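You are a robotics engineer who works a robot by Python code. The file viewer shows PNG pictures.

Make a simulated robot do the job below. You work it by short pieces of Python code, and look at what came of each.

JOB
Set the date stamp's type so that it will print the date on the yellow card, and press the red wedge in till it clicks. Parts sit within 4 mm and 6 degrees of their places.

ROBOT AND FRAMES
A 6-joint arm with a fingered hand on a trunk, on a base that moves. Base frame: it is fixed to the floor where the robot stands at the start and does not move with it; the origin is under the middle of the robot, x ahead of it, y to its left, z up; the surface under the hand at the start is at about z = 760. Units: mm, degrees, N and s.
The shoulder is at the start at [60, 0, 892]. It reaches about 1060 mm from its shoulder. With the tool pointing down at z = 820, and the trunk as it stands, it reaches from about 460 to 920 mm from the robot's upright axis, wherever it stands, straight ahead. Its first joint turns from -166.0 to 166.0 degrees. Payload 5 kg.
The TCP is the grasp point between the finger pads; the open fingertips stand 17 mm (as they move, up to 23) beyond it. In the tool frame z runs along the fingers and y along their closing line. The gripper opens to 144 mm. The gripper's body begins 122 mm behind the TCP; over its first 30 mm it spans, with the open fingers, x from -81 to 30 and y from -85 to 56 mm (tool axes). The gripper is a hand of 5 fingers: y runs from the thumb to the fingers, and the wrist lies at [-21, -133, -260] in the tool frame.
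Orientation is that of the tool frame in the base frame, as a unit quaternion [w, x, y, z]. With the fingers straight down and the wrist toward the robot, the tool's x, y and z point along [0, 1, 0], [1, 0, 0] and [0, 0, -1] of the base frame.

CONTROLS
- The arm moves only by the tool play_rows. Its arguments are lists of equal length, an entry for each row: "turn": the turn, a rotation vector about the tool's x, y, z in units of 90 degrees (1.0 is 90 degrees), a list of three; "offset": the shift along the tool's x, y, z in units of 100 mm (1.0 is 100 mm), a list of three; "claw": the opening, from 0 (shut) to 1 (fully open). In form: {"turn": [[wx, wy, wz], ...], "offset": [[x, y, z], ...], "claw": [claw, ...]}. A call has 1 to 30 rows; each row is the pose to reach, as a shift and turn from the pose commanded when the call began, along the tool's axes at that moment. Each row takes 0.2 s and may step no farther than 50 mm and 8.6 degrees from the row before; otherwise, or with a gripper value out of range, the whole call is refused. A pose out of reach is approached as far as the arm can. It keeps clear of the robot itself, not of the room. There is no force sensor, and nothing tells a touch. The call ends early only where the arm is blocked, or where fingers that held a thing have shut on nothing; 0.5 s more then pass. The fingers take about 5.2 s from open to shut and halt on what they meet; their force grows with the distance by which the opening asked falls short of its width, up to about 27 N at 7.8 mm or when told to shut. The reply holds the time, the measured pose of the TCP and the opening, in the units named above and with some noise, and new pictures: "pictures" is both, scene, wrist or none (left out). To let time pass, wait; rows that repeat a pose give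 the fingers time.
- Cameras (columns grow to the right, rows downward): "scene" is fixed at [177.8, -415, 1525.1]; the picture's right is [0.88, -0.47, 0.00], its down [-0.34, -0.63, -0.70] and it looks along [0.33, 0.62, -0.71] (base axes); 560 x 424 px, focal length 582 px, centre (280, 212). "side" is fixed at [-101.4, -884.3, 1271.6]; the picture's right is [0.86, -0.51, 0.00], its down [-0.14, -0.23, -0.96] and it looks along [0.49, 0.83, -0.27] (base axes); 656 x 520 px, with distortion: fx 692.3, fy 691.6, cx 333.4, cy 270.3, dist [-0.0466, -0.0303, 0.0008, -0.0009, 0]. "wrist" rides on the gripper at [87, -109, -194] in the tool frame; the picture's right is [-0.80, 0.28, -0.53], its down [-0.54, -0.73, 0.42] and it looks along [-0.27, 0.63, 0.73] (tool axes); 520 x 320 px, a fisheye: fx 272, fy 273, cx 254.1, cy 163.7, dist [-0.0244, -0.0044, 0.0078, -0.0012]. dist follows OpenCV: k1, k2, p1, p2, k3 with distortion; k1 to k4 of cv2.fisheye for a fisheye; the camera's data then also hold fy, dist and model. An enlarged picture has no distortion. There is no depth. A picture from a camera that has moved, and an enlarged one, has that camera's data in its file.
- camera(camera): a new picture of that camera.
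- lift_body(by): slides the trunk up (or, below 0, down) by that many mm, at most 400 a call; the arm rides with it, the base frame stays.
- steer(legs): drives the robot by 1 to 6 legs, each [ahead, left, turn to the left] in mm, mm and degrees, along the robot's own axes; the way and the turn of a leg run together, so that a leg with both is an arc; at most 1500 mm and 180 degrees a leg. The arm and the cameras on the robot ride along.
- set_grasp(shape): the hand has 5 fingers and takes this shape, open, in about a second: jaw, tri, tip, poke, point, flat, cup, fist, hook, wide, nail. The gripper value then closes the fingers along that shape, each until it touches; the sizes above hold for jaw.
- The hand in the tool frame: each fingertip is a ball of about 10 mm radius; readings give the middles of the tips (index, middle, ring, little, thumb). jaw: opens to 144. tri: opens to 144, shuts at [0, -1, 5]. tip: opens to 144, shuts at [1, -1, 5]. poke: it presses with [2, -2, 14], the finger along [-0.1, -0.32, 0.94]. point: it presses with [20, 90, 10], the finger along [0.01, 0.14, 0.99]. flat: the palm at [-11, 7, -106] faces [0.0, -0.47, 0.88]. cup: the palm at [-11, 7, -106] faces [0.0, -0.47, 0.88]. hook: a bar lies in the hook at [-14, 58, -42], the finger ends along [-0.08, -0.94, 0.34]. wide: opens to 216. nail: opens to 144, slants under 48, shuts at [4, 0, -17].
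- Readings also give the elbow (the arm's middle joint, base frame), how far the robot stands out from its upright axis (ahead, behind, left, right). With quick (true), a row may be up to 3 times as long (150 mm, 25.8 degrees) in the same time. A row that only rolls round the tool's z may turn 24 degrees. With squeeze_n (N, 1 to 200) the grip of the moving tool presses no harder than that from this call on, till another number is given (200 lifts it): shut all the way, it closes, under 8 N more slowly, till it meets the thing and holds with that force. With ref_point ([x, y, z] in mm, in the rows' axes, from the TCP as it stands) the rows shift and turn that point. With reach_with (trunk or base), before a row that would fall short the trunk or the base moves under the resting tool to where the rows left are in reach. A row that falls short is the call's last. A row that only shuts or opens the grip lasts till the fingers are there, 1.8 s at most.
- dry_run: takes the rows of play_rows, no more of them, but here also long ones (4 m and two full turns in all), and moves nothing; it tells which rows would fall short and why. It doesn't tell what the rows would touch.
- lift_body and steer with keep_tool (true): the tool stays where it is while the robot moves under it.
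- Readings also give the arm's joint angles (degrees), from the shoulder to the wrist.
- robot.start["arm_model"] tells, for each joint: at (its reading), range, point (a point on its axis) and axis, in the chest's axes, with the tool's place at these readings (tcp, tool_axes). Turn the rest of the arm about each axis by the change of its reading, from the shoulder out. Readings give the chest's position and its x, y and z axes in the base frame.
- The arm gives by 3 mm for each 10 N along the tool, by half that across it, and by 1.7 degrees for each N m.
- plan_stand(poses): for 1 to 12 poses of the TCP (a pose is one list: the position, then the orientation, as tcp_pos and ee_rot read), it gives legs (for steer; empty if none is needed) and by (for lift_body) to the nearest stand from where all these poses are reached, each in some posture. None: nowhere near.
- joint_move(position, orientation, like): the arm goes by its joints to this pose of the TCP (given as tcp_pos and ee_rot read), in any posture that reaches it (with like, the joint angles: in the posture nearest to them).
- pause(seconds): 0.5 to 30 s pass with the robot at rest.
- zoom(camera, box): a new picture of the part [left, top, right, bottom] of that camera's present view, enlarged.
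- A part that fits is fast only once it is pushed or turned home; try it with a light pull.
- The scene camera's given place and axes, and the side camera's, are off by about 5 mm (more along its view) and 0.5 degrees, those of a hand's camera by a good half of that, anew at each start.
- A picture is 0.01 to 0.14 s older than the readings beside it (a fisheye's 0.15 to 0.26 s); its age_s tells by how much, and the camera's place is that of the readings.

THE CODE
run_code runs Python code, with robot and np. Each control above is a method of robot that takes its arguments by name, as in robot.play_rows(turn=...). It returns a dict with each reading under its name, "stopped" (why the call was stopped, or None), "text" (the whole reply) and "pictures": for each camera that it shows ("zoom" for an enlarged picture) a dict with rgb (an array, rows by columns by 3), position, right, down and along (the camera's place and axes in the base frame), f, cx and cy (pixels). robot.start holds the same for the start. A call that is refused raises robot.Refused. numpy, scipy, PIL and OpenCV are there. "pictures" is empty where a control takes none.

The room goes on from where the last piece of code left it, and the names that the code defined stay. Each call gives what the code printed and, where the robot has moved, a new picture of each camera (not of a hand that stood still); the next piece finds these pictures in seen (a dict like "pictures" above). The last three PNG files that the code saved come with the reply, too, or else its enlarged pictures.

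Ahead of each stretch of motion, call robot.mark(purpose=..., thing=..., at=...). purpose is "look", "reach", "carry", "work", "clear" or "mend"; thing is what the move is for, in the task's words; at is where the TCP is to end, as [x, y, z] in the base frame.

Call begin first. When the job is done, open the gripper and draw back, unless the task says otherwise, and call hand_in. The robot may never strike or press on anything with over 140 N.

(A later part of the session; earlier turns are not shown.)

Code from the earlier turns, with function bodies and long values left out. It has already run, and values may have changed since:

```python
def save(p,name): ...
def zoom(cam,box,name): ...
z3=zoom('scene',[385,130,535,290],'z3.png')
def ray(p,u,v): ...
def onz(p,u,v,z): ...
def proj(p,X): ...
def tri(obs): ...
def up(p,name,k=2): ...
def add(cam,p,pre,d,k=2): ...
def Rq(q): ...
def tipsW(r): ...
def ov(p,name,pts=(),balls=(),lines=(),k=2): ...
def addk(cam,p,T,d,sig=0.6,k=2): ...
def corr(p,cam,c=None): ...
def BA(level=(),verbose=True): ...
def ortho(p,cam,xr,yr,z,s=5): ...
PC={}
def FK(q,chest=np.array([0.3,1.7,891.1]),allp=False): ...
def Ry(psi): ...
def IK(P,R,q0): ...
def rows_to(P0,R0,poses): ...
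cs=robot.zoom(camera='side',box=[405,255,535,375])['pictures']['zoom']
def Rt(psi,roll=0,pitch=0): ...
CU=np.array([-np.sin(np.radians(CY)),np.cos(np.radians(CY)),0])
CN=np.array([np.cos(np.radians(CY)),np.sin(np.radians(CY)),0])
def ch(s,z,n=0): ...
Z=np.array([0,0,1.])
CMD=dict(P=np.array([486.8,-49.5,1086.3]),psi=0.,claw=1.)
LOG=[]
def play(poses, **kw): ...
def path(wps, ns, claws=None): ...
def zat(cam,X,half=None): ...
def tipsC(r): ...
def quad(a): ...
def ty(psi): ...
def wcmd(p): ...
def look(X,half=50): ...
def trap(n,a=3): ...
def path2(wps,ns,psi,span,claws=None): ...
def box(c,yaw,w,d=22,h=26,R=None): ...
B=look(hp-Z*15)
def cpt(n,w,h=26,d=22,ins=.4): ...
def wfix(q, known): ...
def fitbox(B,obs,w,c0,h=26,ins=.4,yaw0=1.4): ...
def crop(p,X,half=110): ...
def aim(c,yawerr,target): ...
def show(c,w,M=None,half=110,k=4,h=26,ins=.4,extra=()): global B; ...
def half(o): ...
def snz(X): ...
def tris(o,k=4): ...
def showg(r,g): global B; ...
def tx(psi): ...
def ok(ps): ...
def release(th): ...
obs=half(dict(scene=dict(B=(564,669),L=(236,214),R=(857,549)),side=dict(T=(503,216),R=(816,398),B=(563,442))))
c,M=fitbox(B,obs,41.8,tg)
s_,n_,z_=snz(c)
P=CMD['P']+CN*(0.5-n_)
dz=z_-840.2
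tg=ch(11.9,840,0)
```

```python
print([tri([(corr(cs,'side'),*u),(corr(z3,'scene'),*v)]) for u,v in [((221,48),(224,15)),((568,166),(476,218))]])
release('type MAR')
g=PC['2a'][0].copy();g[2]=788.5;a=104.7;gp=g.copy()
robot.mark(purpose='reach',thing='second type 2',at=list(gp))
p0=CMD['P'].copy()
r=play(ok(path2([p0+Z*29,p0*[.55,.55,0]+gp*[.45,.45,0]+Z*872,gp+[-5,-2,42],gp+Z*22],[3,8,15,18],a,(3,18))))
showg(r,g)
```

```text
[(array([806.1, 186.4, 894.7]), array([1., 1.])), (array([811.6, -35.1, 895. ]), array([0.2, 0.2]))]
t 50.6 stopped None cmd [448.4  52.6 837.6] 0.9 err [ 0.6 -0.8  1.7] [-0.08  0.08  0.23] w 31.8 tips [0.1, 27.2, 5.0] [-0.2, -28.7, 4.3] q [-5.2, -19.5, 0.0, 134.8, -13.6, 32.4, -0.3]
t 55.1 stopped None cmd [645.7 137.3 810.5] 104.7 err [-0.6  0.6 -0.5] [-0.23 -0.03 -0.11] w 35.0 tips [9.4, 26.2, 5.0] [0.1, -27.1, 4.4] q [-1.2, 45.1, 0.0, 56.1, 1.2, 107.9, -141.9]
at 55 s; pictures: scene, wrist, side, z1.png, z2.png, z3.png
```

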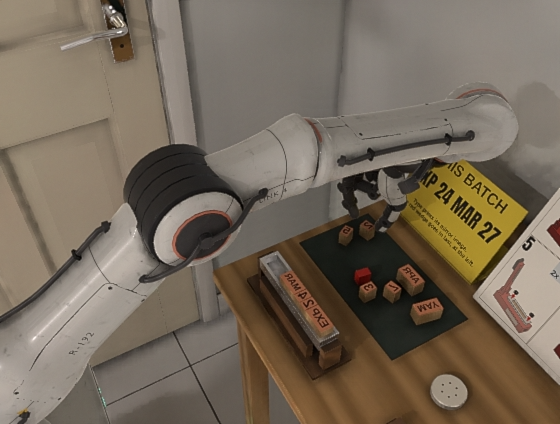

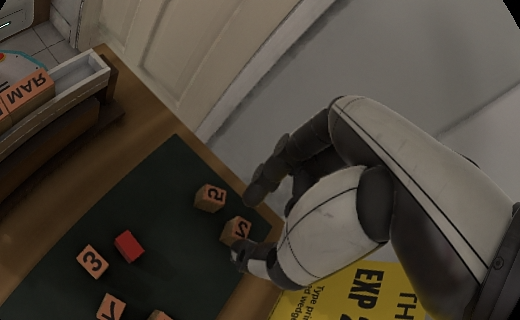

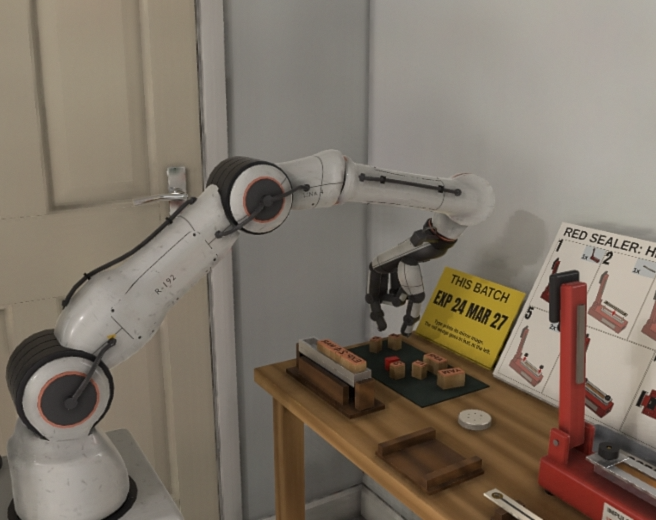

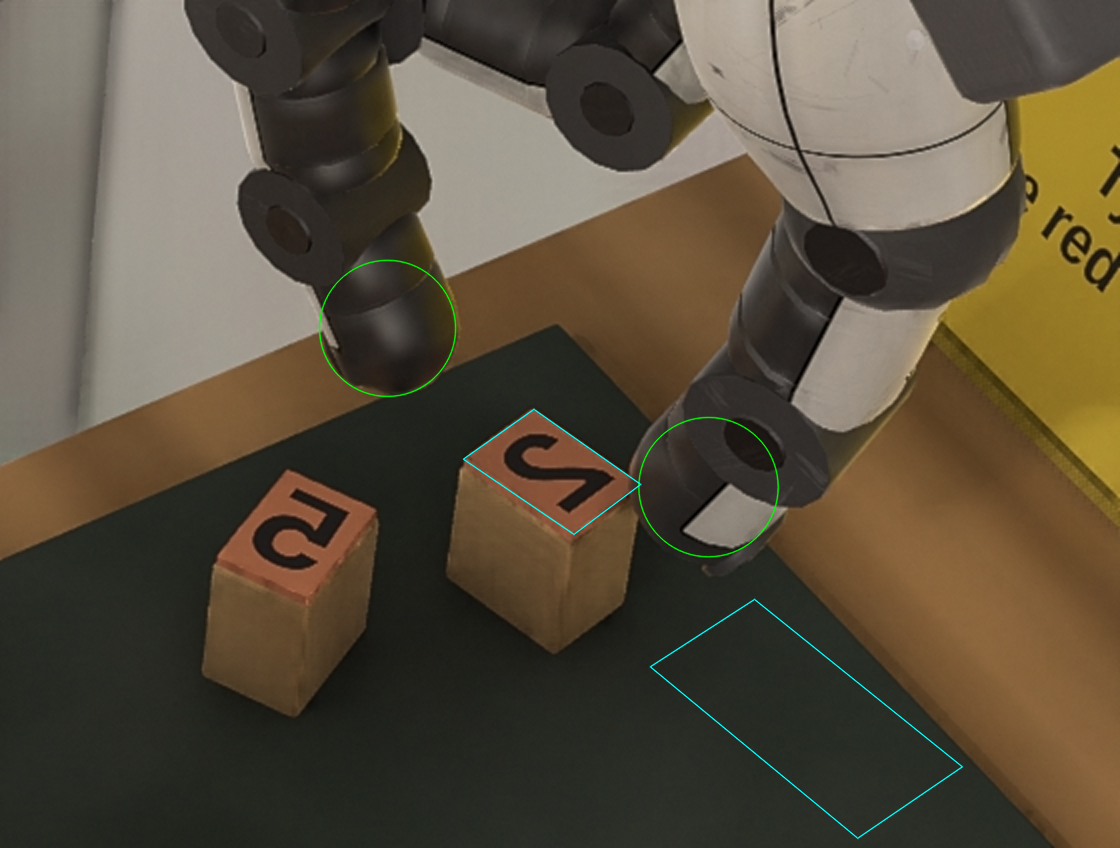

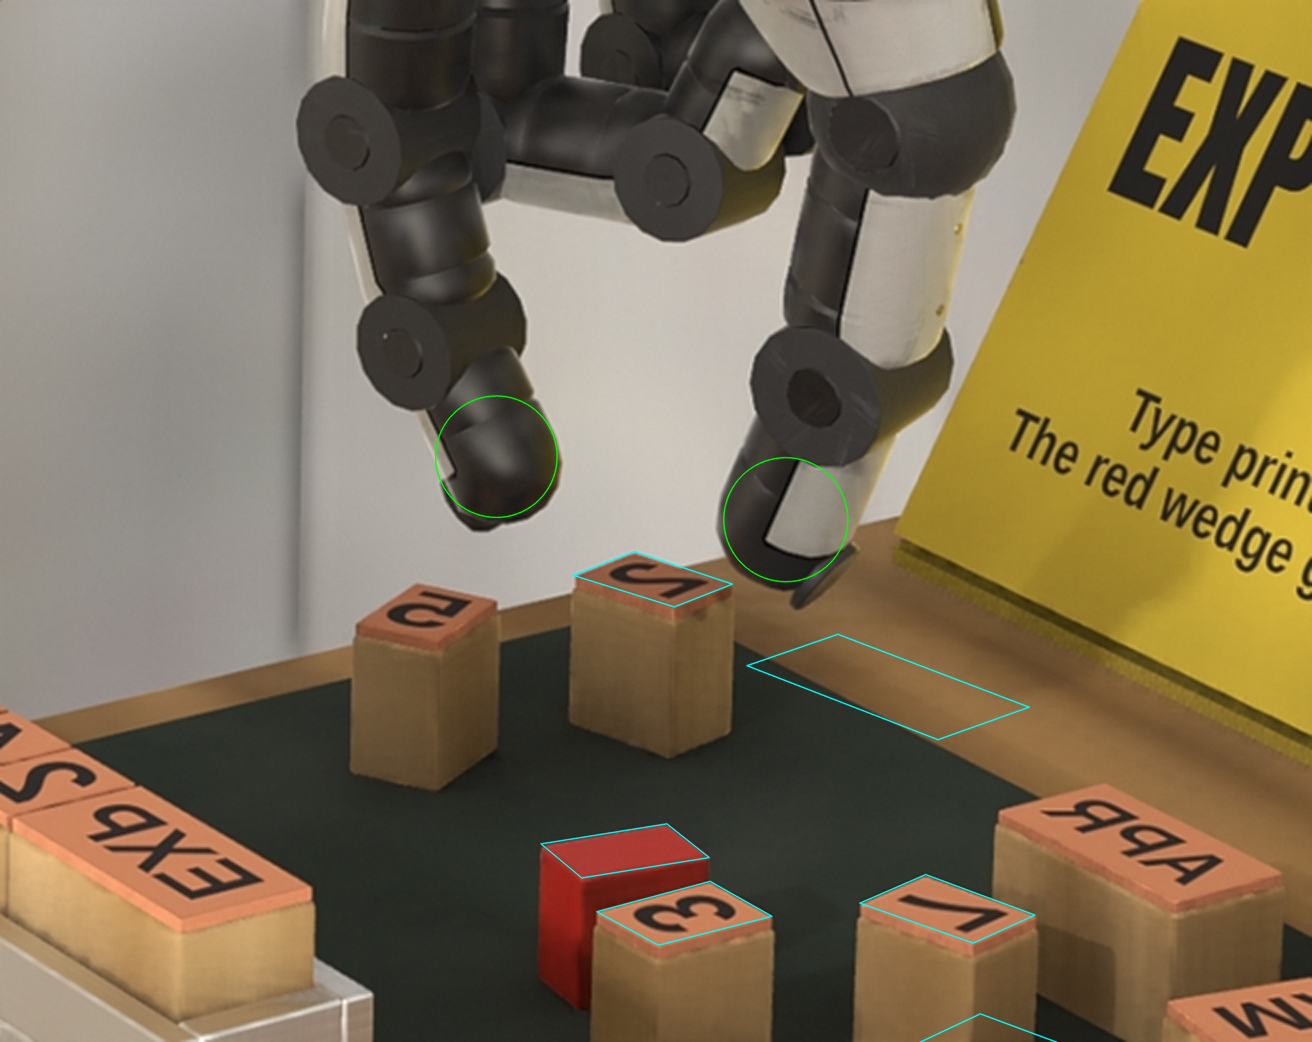

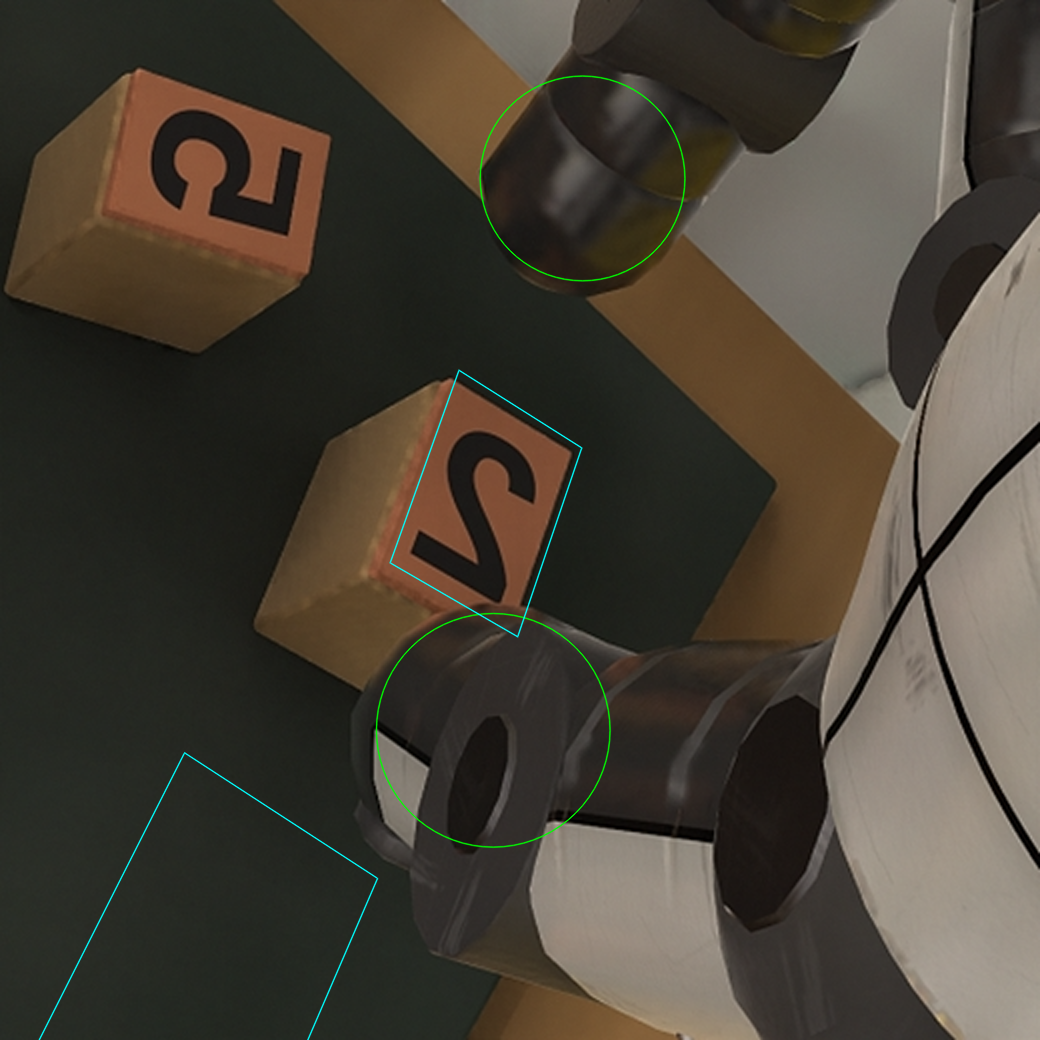

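```python
print(r['text'])
for c_,r_ in LOG: print(r_['t'],round(c_['psi'],1),round(c_['claw'],2),r_['shape'],r_['fingertips'])
q=corr(zat('side',CMD['P']+Z*50,75),'side');ov(q,'z1.png',balls=tipsC(r))
q=corr(zat('side',ch(10,835)),'side');ov(q,'z2.png',pts=quad('C'))
```

```text
t: 55.1
tcp_pos: [645.1, 137.9, 810.0]
ee_rot: [0.0, -0.127, 0.992, -0.002]
gripper_width: 35.0
shape: tip
fingertips: [[9.4, 26.2, 5.0], [-19.0, -5.1, -66.9], [-35.4, -10.1, -78.6], [-51.9, -11.4, -87.8], [0.1, -27.1, 4.4]]
joint angles: [-1.2, 45.1, 0.0, 56.1, 1.2, 107.9, -141.9]
elbow: [288.2, 7.3, 1114.3]
joints allow a turn about the tool's z of: [80.0, -20.0]
trunk travel left (down, up): [-301.0, 289.0]
robot x, y, heading: [-49.8, 1.4, -0.3]
stands out: [818.0, 319.0, 319.0, 319.0]
chest position: [-47.9, 0.2, 892.1]
chest axes: [[1.0, 0.0, -0.0017], [0.0, 1.0, -0.0006], [0.0017, 0.0006, 1.0]]
7.1 -33.1 0.23 tip [[-0.2, 25.1, 5.3], [-11.4, -6.0, -66.5], [-34.4, -10.2, -80.1], [-50.8, -11.0, -88.6], [0.3, -27.4, 4.1]]
8.4 -33.1 0.23 tip [[1.6, 26.4, 5.8], [-13.5, -5.5, -65.7], [-34.4, -10.2, -80.1], [-50.8, -11.0, -88.6], [0.2, -28.6, 4.2]]
9.9 -33.1 0.0 tip [[2.3, 17.1, 5.6], [-12.6, -4.5, -74.5], [-34.6, -9.5, -85.9], [-50.4, -9.9, -94.8], [-1.8, -21.0, 4.2]]
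15.0 -178.6 0.0 tip [[1.0, 16.6, 5.6], [-12.5, -4.0, -83.0], [-36.3, -5.0, -92.7], [-53.1, -7.7, -101.1], [-2.3, -19.2, 4.2]]
15.9 -187.2 0.0 tip [[1.0, 16.6, 5.6], [-12.5, -4.0, -83.0], [-36.3, -5.0, -92.7], [-53.1, -7.7, -101.1], [-2.3, -19.2, 4.2]]
17.6 -187.9 0.0 tip [[1.0, 16.6, 5.6], [-12.5, -4.0, -83.0], [-36.3, -5.0, -92.7], [-53.1, -7.7, -101.1], [-2.3, -19.2, 4.2]]
18.1 -187.9 0.0 tip [[1.0, 16.6, 5.6], [-12.5, -4.0, -83.0], [-36.3, -5.0, -92.7], [-53.1, -7.7, -101.1], [-2.3, -19.2, 4.2]]
19.6 -187.9 0.2 tip [[-0.2, 22.9, 5.1], [-11.3, -6.0, -74.0], [-34.9, -10.2, -83.9], [-51.9, -11.5, -93.0], [-1.4, -26.7, 4.3]]
26.1 14.4 0.2 tip [[2.1, 24.1, 5.0], [-12.3, -5.0, -66.8], [-36.0, -9.6, -79.2], [-51.8, -10.9, -87.7], [-0.4, -26.0, 4.3]]
28.7 14.4 0.0 tip [[0.7, 19.7, 5.2], [-11.3, -5.1, -75.7], [-34.7, -9.5, -85.8], [-50.9, -10.7, -95.5], [-0.4, -19.3, 3.9]]
32.5 -3.6 0.0 tip [[0.7, 19.7, 5.2], [-11.9, -2.7, -83.0], [-35.5, -7.3, -93.8], [-52.6, -6.2, -99.3], [-0.4, -19.3, 3.9]]
33.3 0.2 0.0 tip [[0.7, 19.7, 5.2], [-11.7, -3.7, -84.3], [-36.2, -5.8, -93.4], [-52.6, -6.2, -99.3], [1.1, -19.4, 4.0]]
34.7 0.2 0.0 tip [[0.7, 19.7, 5.2], [-11.7, -3.7, -84.3], [-36.2, -5.8, -93.4], [-52.6, -6.2, -99.3], [1.1, -19.4, 4.0]]
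36.2 0.2 0.22 tip [[1.0, 27.0, 5.3], [-12.8, -5.7, -69.0], [-35.6, -9.9, -81.8], [-52.2, -10.8, -89.2], [-0.1, -27.2, 3.3]]
41.9 10.1 0.0 tip [[1.5, 18.8, 5.7], [-12.1, -4.0, -82.1], [-35.3, -8.4, -92.2], [-52.0, -7.9, -99.6], [0.1, -20.4, 3.9]]
46.2 1.4 0.0 tip [[1.2, 17.9, 5.9], [-13.0, -2.6, -83.2], [-34.1, -5.3, -92.9], [-53.8, -7.6, -100.3], [0.5, -20.5, 3.6]]
46.9 1.0 0.0 tip [[1.2, 17.9, 5.9], [-13.0, -2.6, -83.2], [-34.1, -5.3, -92.9], [-53.8, -7.6, -100.3], [0.5, -20.5, 3.6]]
47.8 0.9 0.0 tip [[1.2, 17.9, 5.9], [-13.0, -2.6, -83.2], [-34.1, -5.3, -92.9], [-53.8, -7.6, -100.3], [0.5, -20.5, 3.6]]
49.1 0.9 0.0 tip [[1.2, 17.9, 5.9], [-13.0, -2.6, -83.2], [-34.1, -5.3, -92.9], [-53.8, -7.6, -100.3], [0.5, -20.5, 3.6]]
50.6 0.9 0.22 tip [[0.1, 27.2, 5.0], [-12.1, -4.6, -69.9], [-34.5, -9.1, -80.0], [-52.1, -11.3, -89.1], [-0.2, -28.7, 4.3]]
55.1 104.7 0.22 tip [[9.4, 26.2, 5.0], [-19.0, -5.1, -66.9], [-35.4, -10.1, -78.6], [-51.9, -11.4, -87.8], [0.1, -27.1, 4.4]]
at 55 s; pictures: z1.png, z2.png
```

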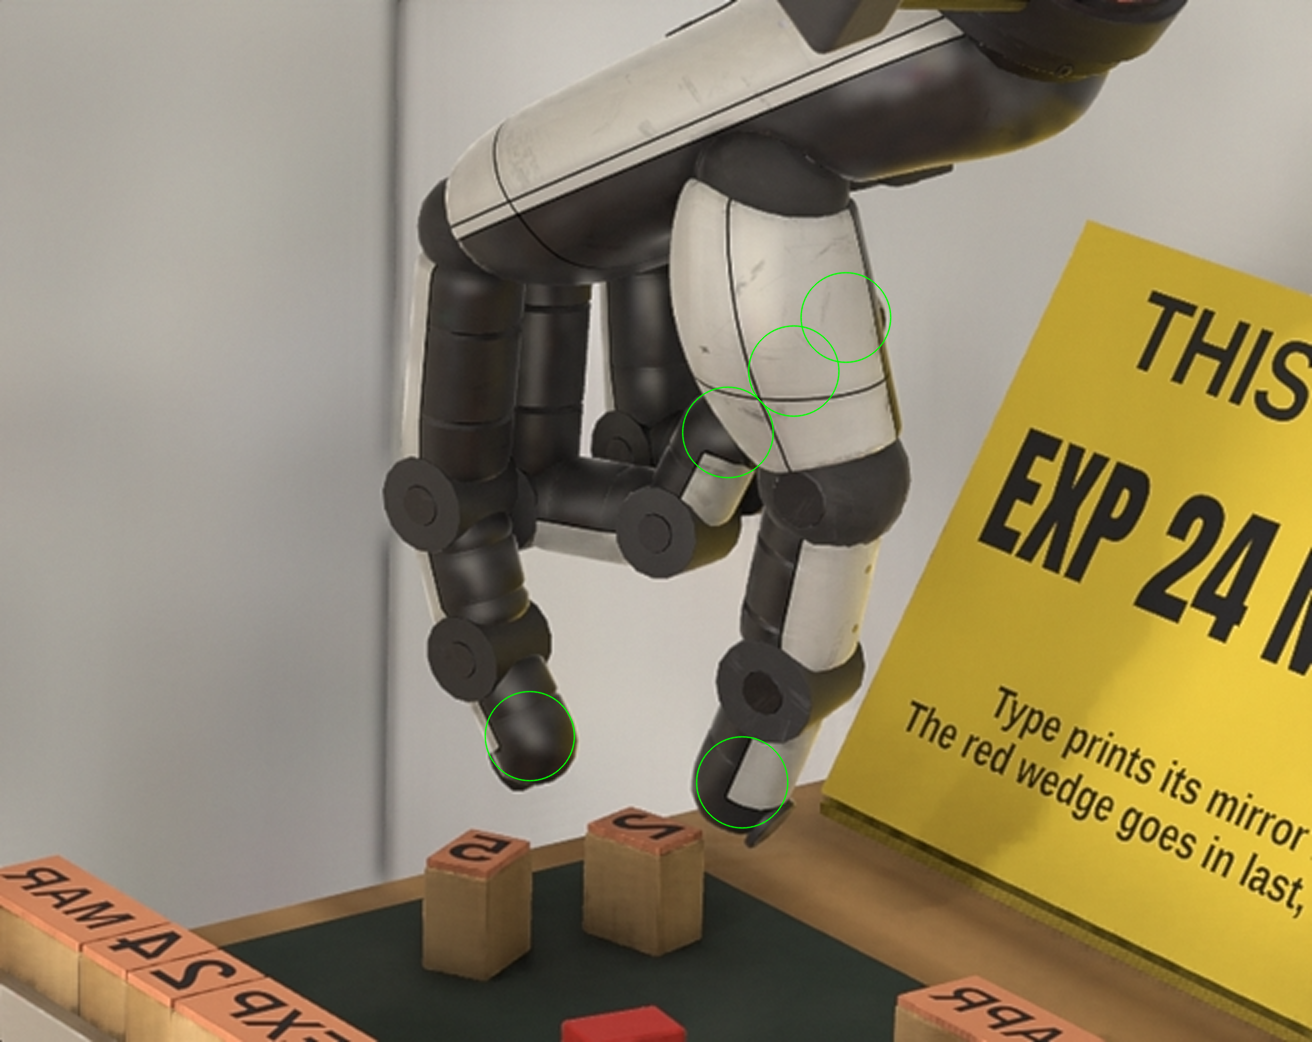

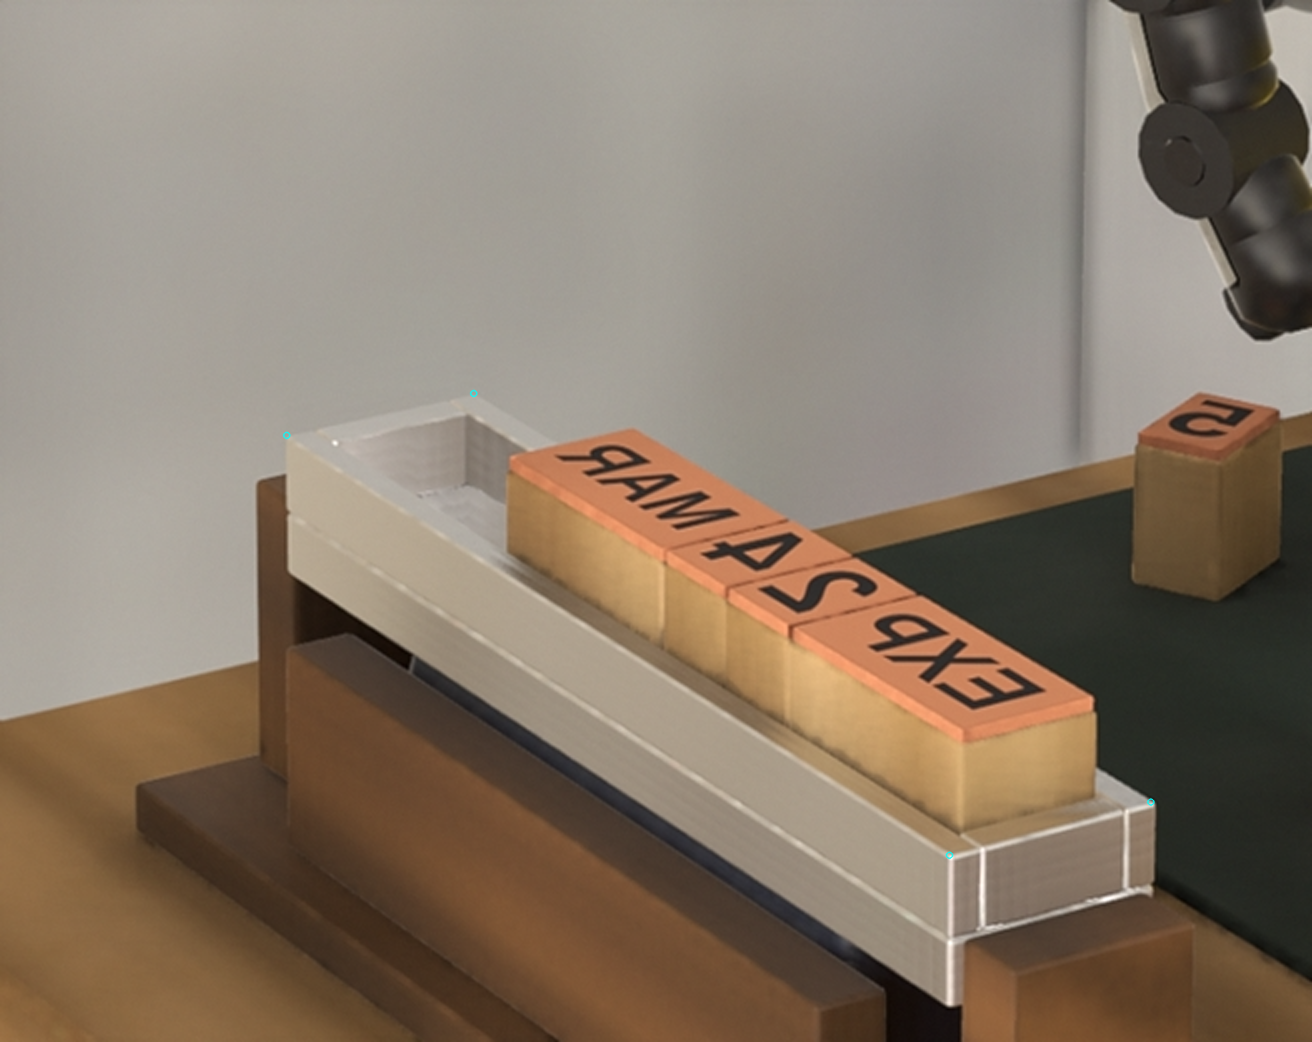

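```python
X=CMD['P']+Ry(a)@np.array([0,50,-45.])
q=corr(zat('scene',X),'scene');ov(q,'z1.png')
q=corr(zat('side',X),'side');q['rgb']=(255*(q['rgb']/255.)**.55).astype(np.uint8);ov(q,'z2.png')
q=corr(zat('wrist',X,70),'wrist');q['rgb']=(255*(q['rgb']/255.)**.55).astype(np.uint8);ov(q,'z3.png')
```

```text
at 55 s; pictures: z1.png, z2.png, z3.png
```

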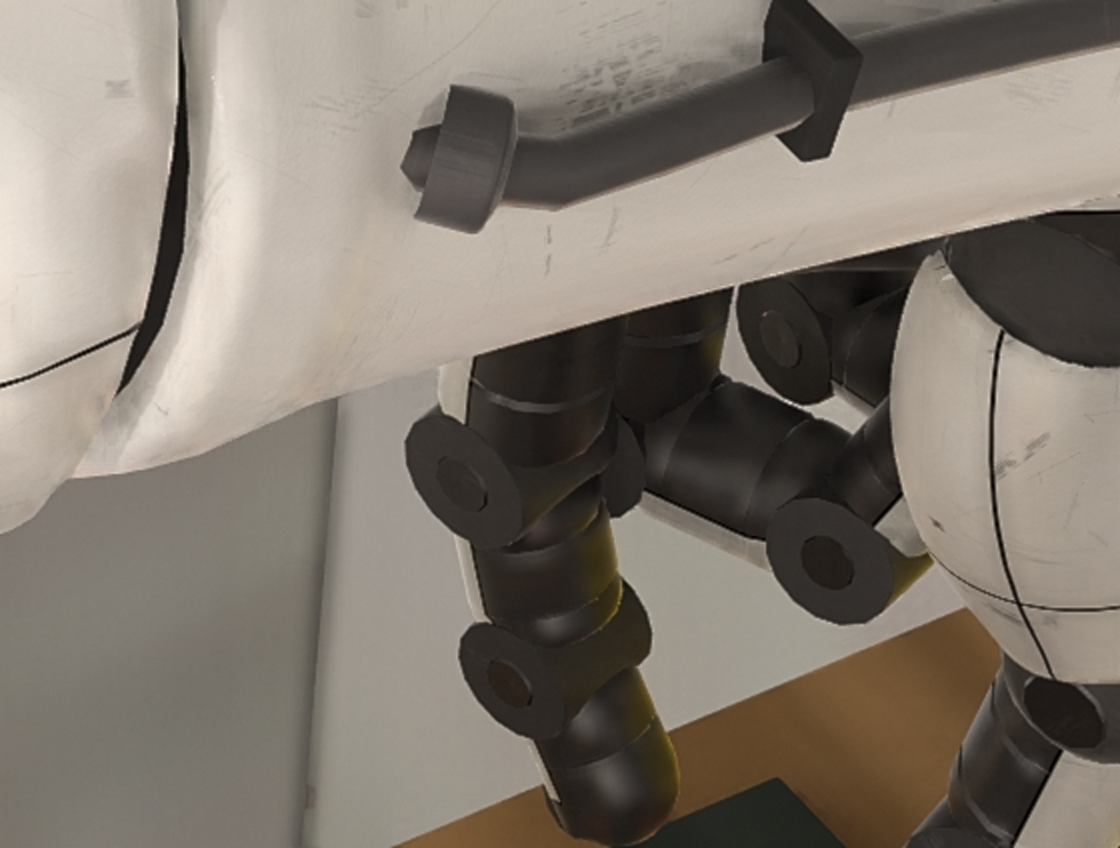

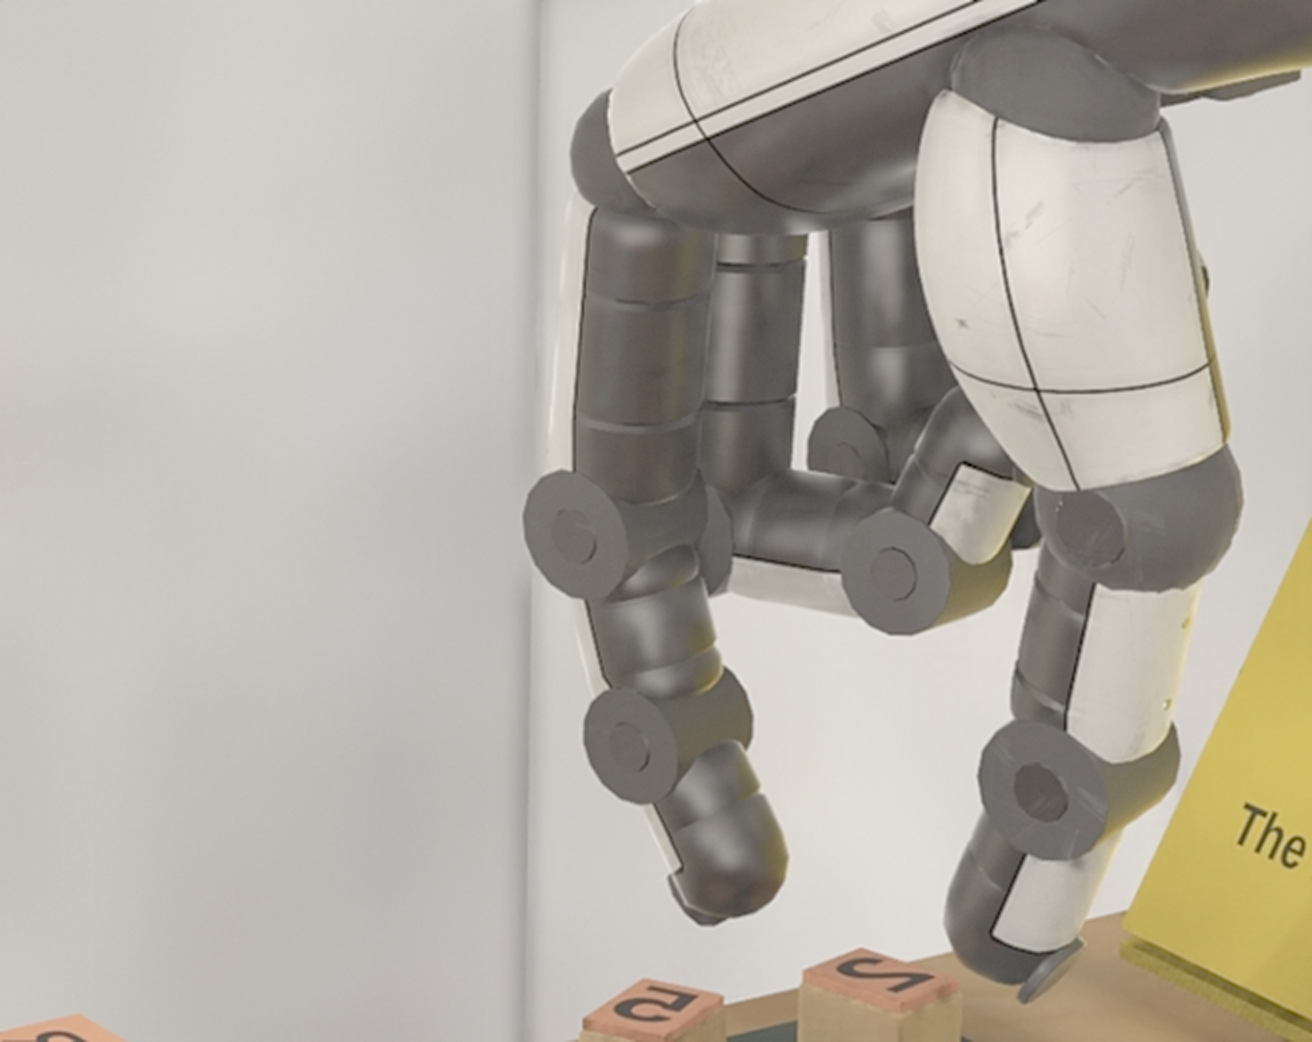

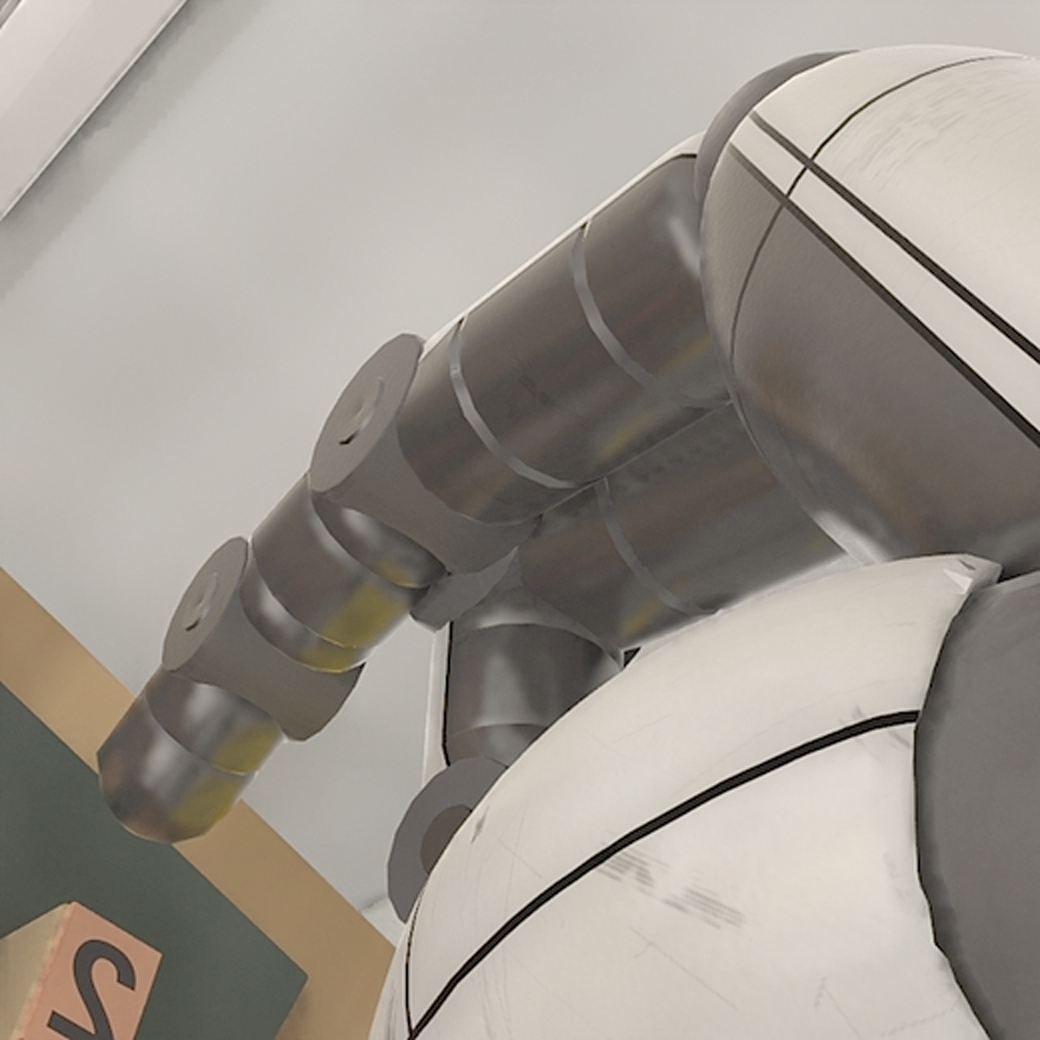

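```python
r=play(path2([gp+Z*16],[2],a,(0,1),claws=[(2,0.19)]))
print(r['fingertips'])
```

```text
t 56.0 stopped None cmd [645.7 137.3 804.5] 104.7 err [-0.8 -0.5  0.8] [-0.23 -0.03 -0.11] w 34.5 tips [8.6, 24.2, 4.4] [0.1, -25.6, 4.8] q [-1.2, 45.2, 0.0, 56.7, 1.5, 107.3, -141.9]
[[8.6, 24.2, 4.4], [-20.1, -5.1, -67.0], [-35.4, -10.1, -78.6], [-51.9, -11.4, -87.8], [0.1, -25.6, 4.8]]
at 56 s; pictures: scene, wrist, side
```

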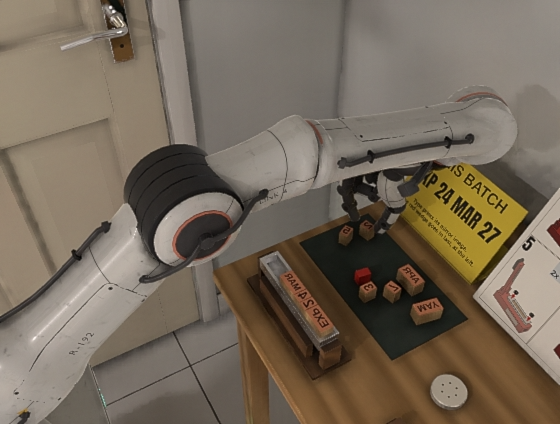

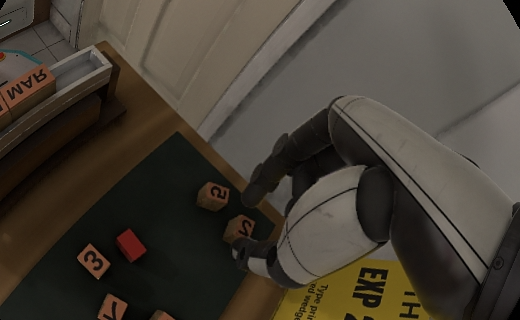

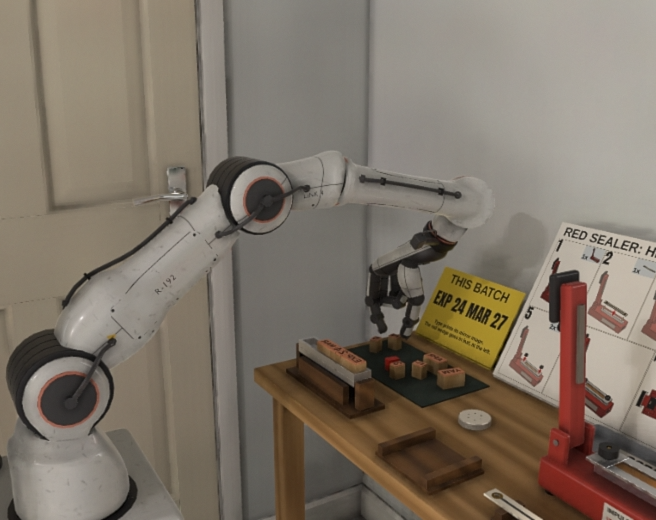

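```python
robot.mark(purpose='mend',thing='second type 2',at=list(CMD['P']))
r=play([(CMD['P'],a,0.45)])
print(r['fingertips'])
```

```text
t 57.1 stopped None cmd [645.7 137.3 804.5] 104.7 err [-0.8 -0.5  0.9] [-0.23 -0.03 -0.11] w 67.6 tips [8.5, 43.5, 5.9] [0.4, -44.1, 4.3] q [-1.2, 45.1, 0.0, 56.7, 1.5, 107.2, -141.9]
[[8.5, 43.5, 5.9], [-21.6, -6.0, -67.6], [-37.3, -10.2, -79.1], [-52.2, -11.5, -88.4], [0.4, -44.1, 4.3]]
at 57 s; pictures: scene, wrist, side
```

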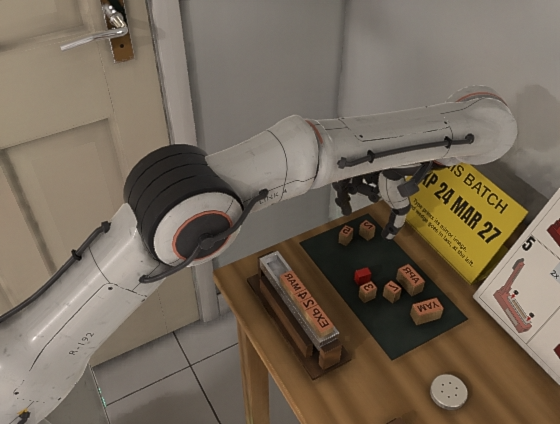

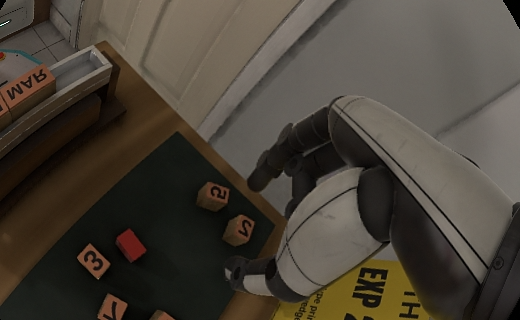

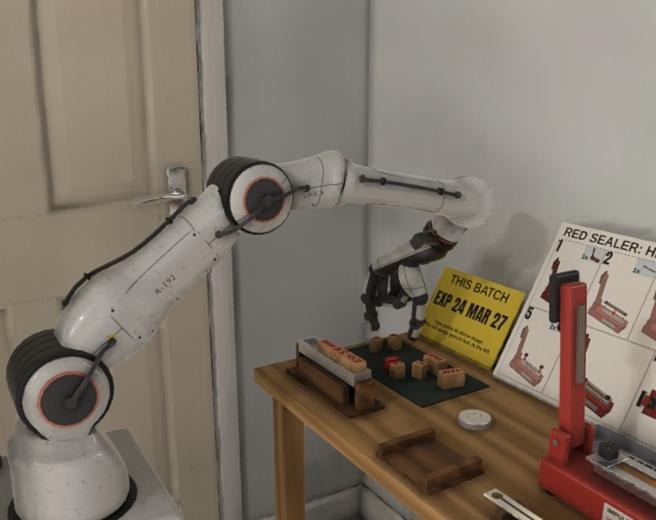

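```python
r=robot.set_grasp(shape='tip');CMD['claw']=1.0;print(r['text'])
```

```text
t: 58.0
tcp_pos: [644.9, 136.8, 805.4]
ee_rot: [0.0, -0.127, 0.992, -0.002]
gripper_width: 130.2
shape: tip
fingertips: [[5.8, 76.6, 6.0], [-20.1, -5.4, -67.7], [-37.0, -9.9, -78.4], [-52.2, -11.5, -88.4], [0.0, -76.6, 3.7]]
joint angles: [-1.2, 45.1, 0.0, 56.7, 1.5, 107.2, -141.9]
elbow: [288.2, 7.3, 1114.3]
trunk travel left (down, up): [-301.0, 289.0]
robot x, y, heading: [-49.8, 1.4, -0.3]
stands out: [818.0, 319.0, 319.0, 319.0]
chest position: [-47.9, 0.2, 892.1]
chest axes: [[1.0, 0.0, -0.0017], [0.0, 1.0, -0.0006], [0.0017, 0.0006, 1.0]]
at 58 s; pictures: scene, wrist, side
```

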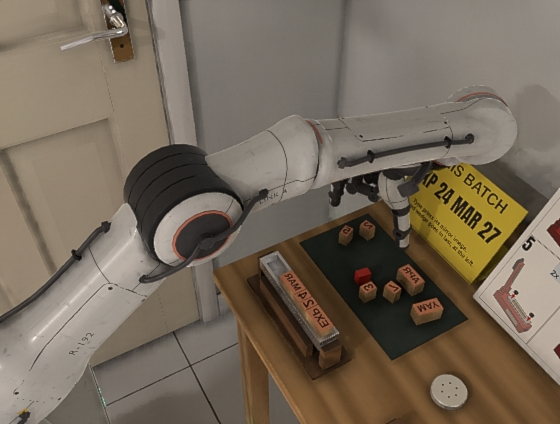

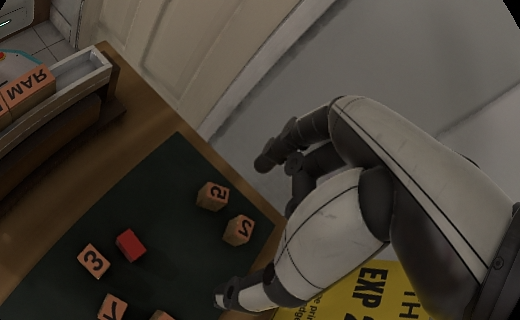

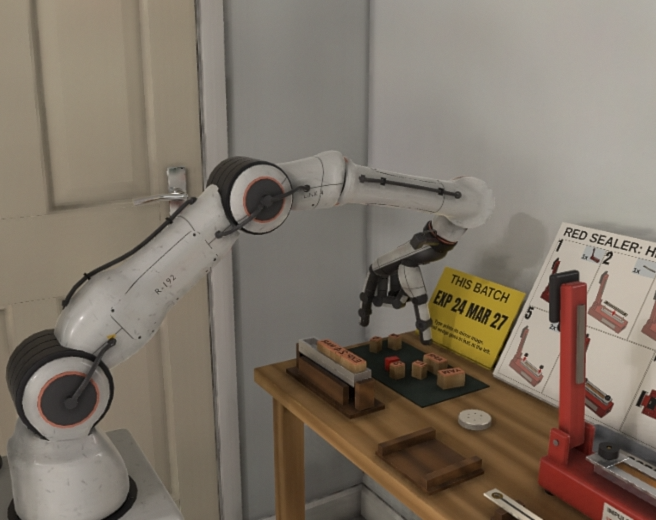

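```python
X=CMD['P']+Ry(a)@np.array([-15,25,-55.])
def gam(q): q['rgb']=(255*(q['rgb']/255.)**.55).astype(np.uint8);return q
ov(gam(corr(zat('scene',X),'scene')),'z1.png')
ov(gam(corr(zat('side',X),'side')),'z2.png')
ov(gam(corr(zat('wrist',X,60),'wrist')),'z3.png')
```

```text
at 61 s; pictures: z1.png, z2.png, z3.png
```

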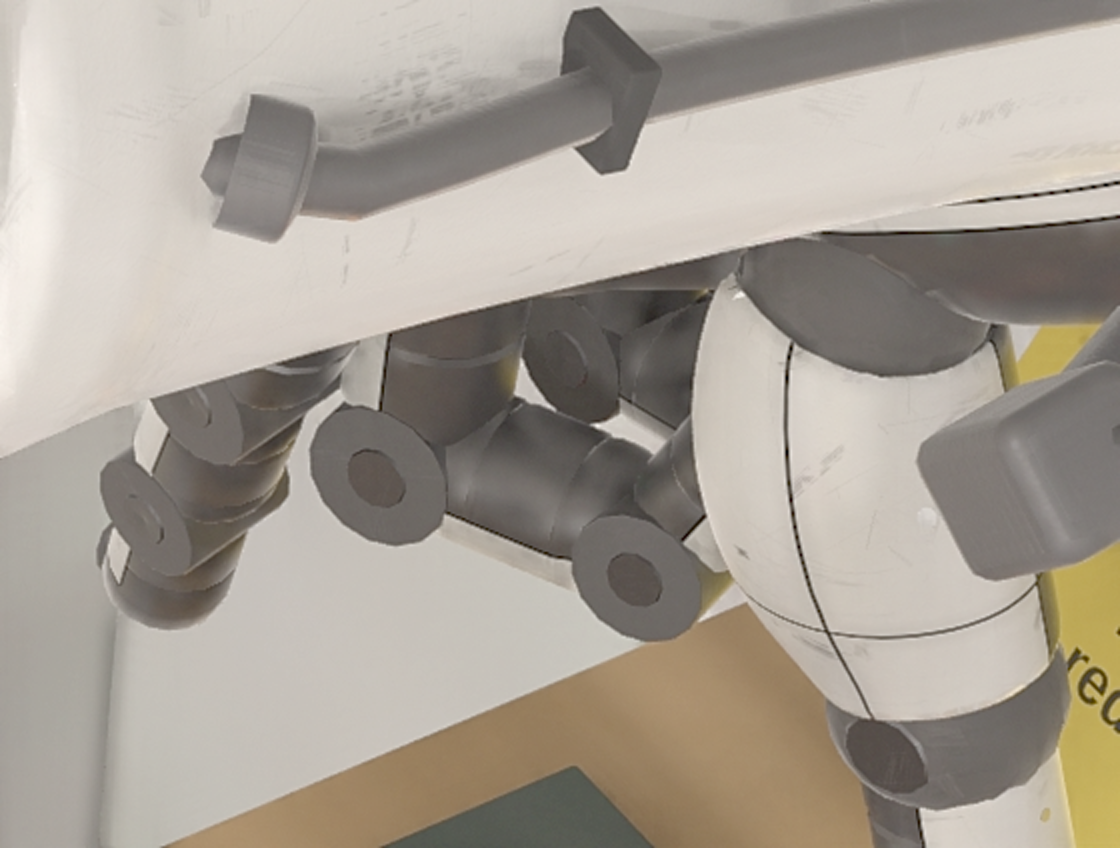

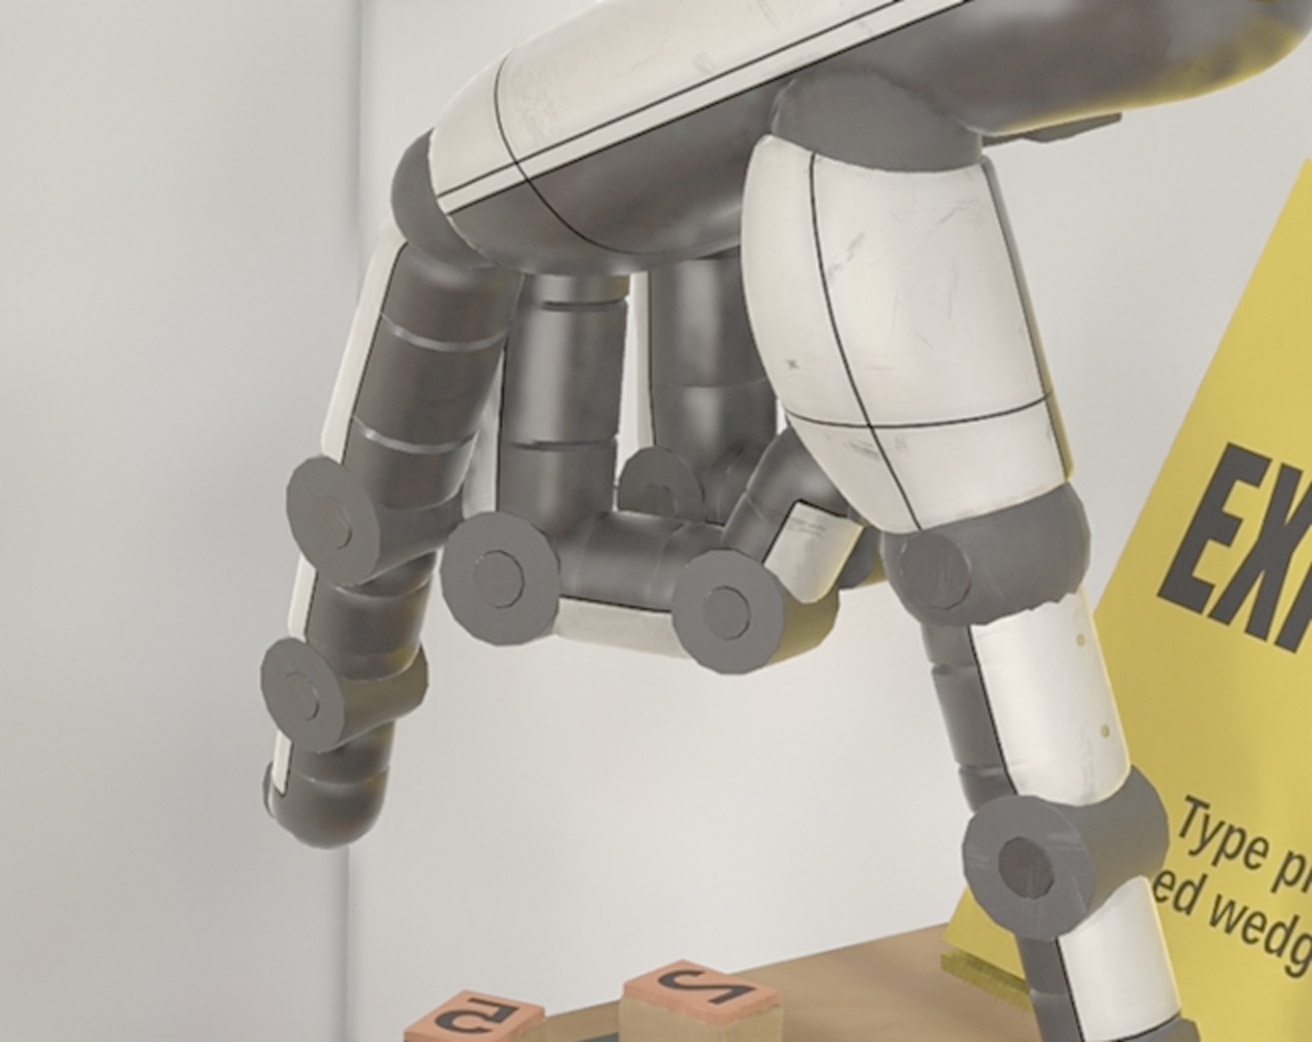

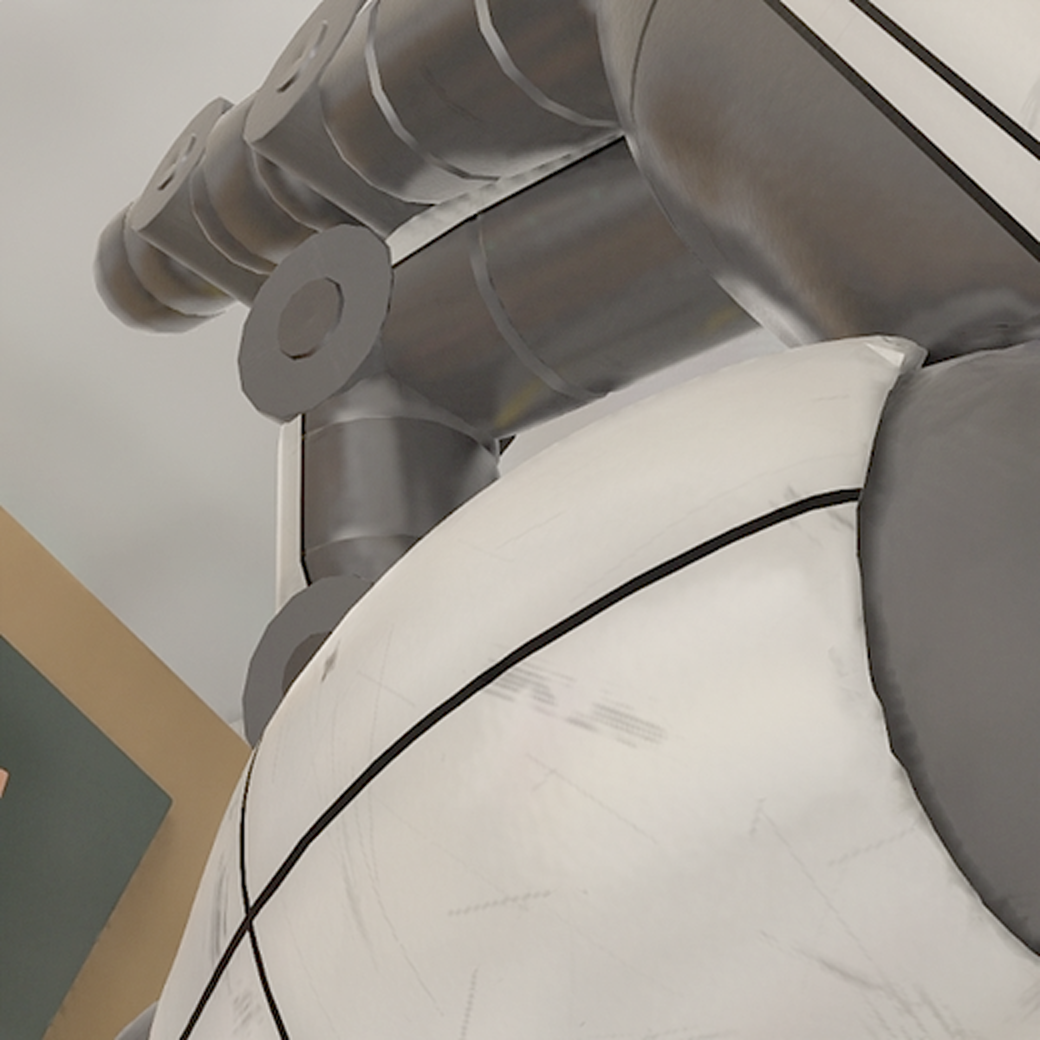

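```python
r=robot.set_grasp(shape='tri');print(r['t'],r['fingertips'])
r=robot.set_grasp(shape='tip');print(r['t'],r['fingertips'])
```

```text
64.0 [[12.3, 81.0, 4.7], [-18.1, 70.7, 6.0], [-37.6, -10.0, -78.0], [-52.2, -11.5, -88.4], [-0.7, -83.5, 3.3]]
64.9 [[1.3, 76.1, 5.9], [-12.7, -4.2, -60.4], [-37.6, -10.0, -78.0], [-52.2, -11.5, -88.4], [-0.7, -83.5, 3.3]]
at 65 s; pictures: scene, wrist, side
```

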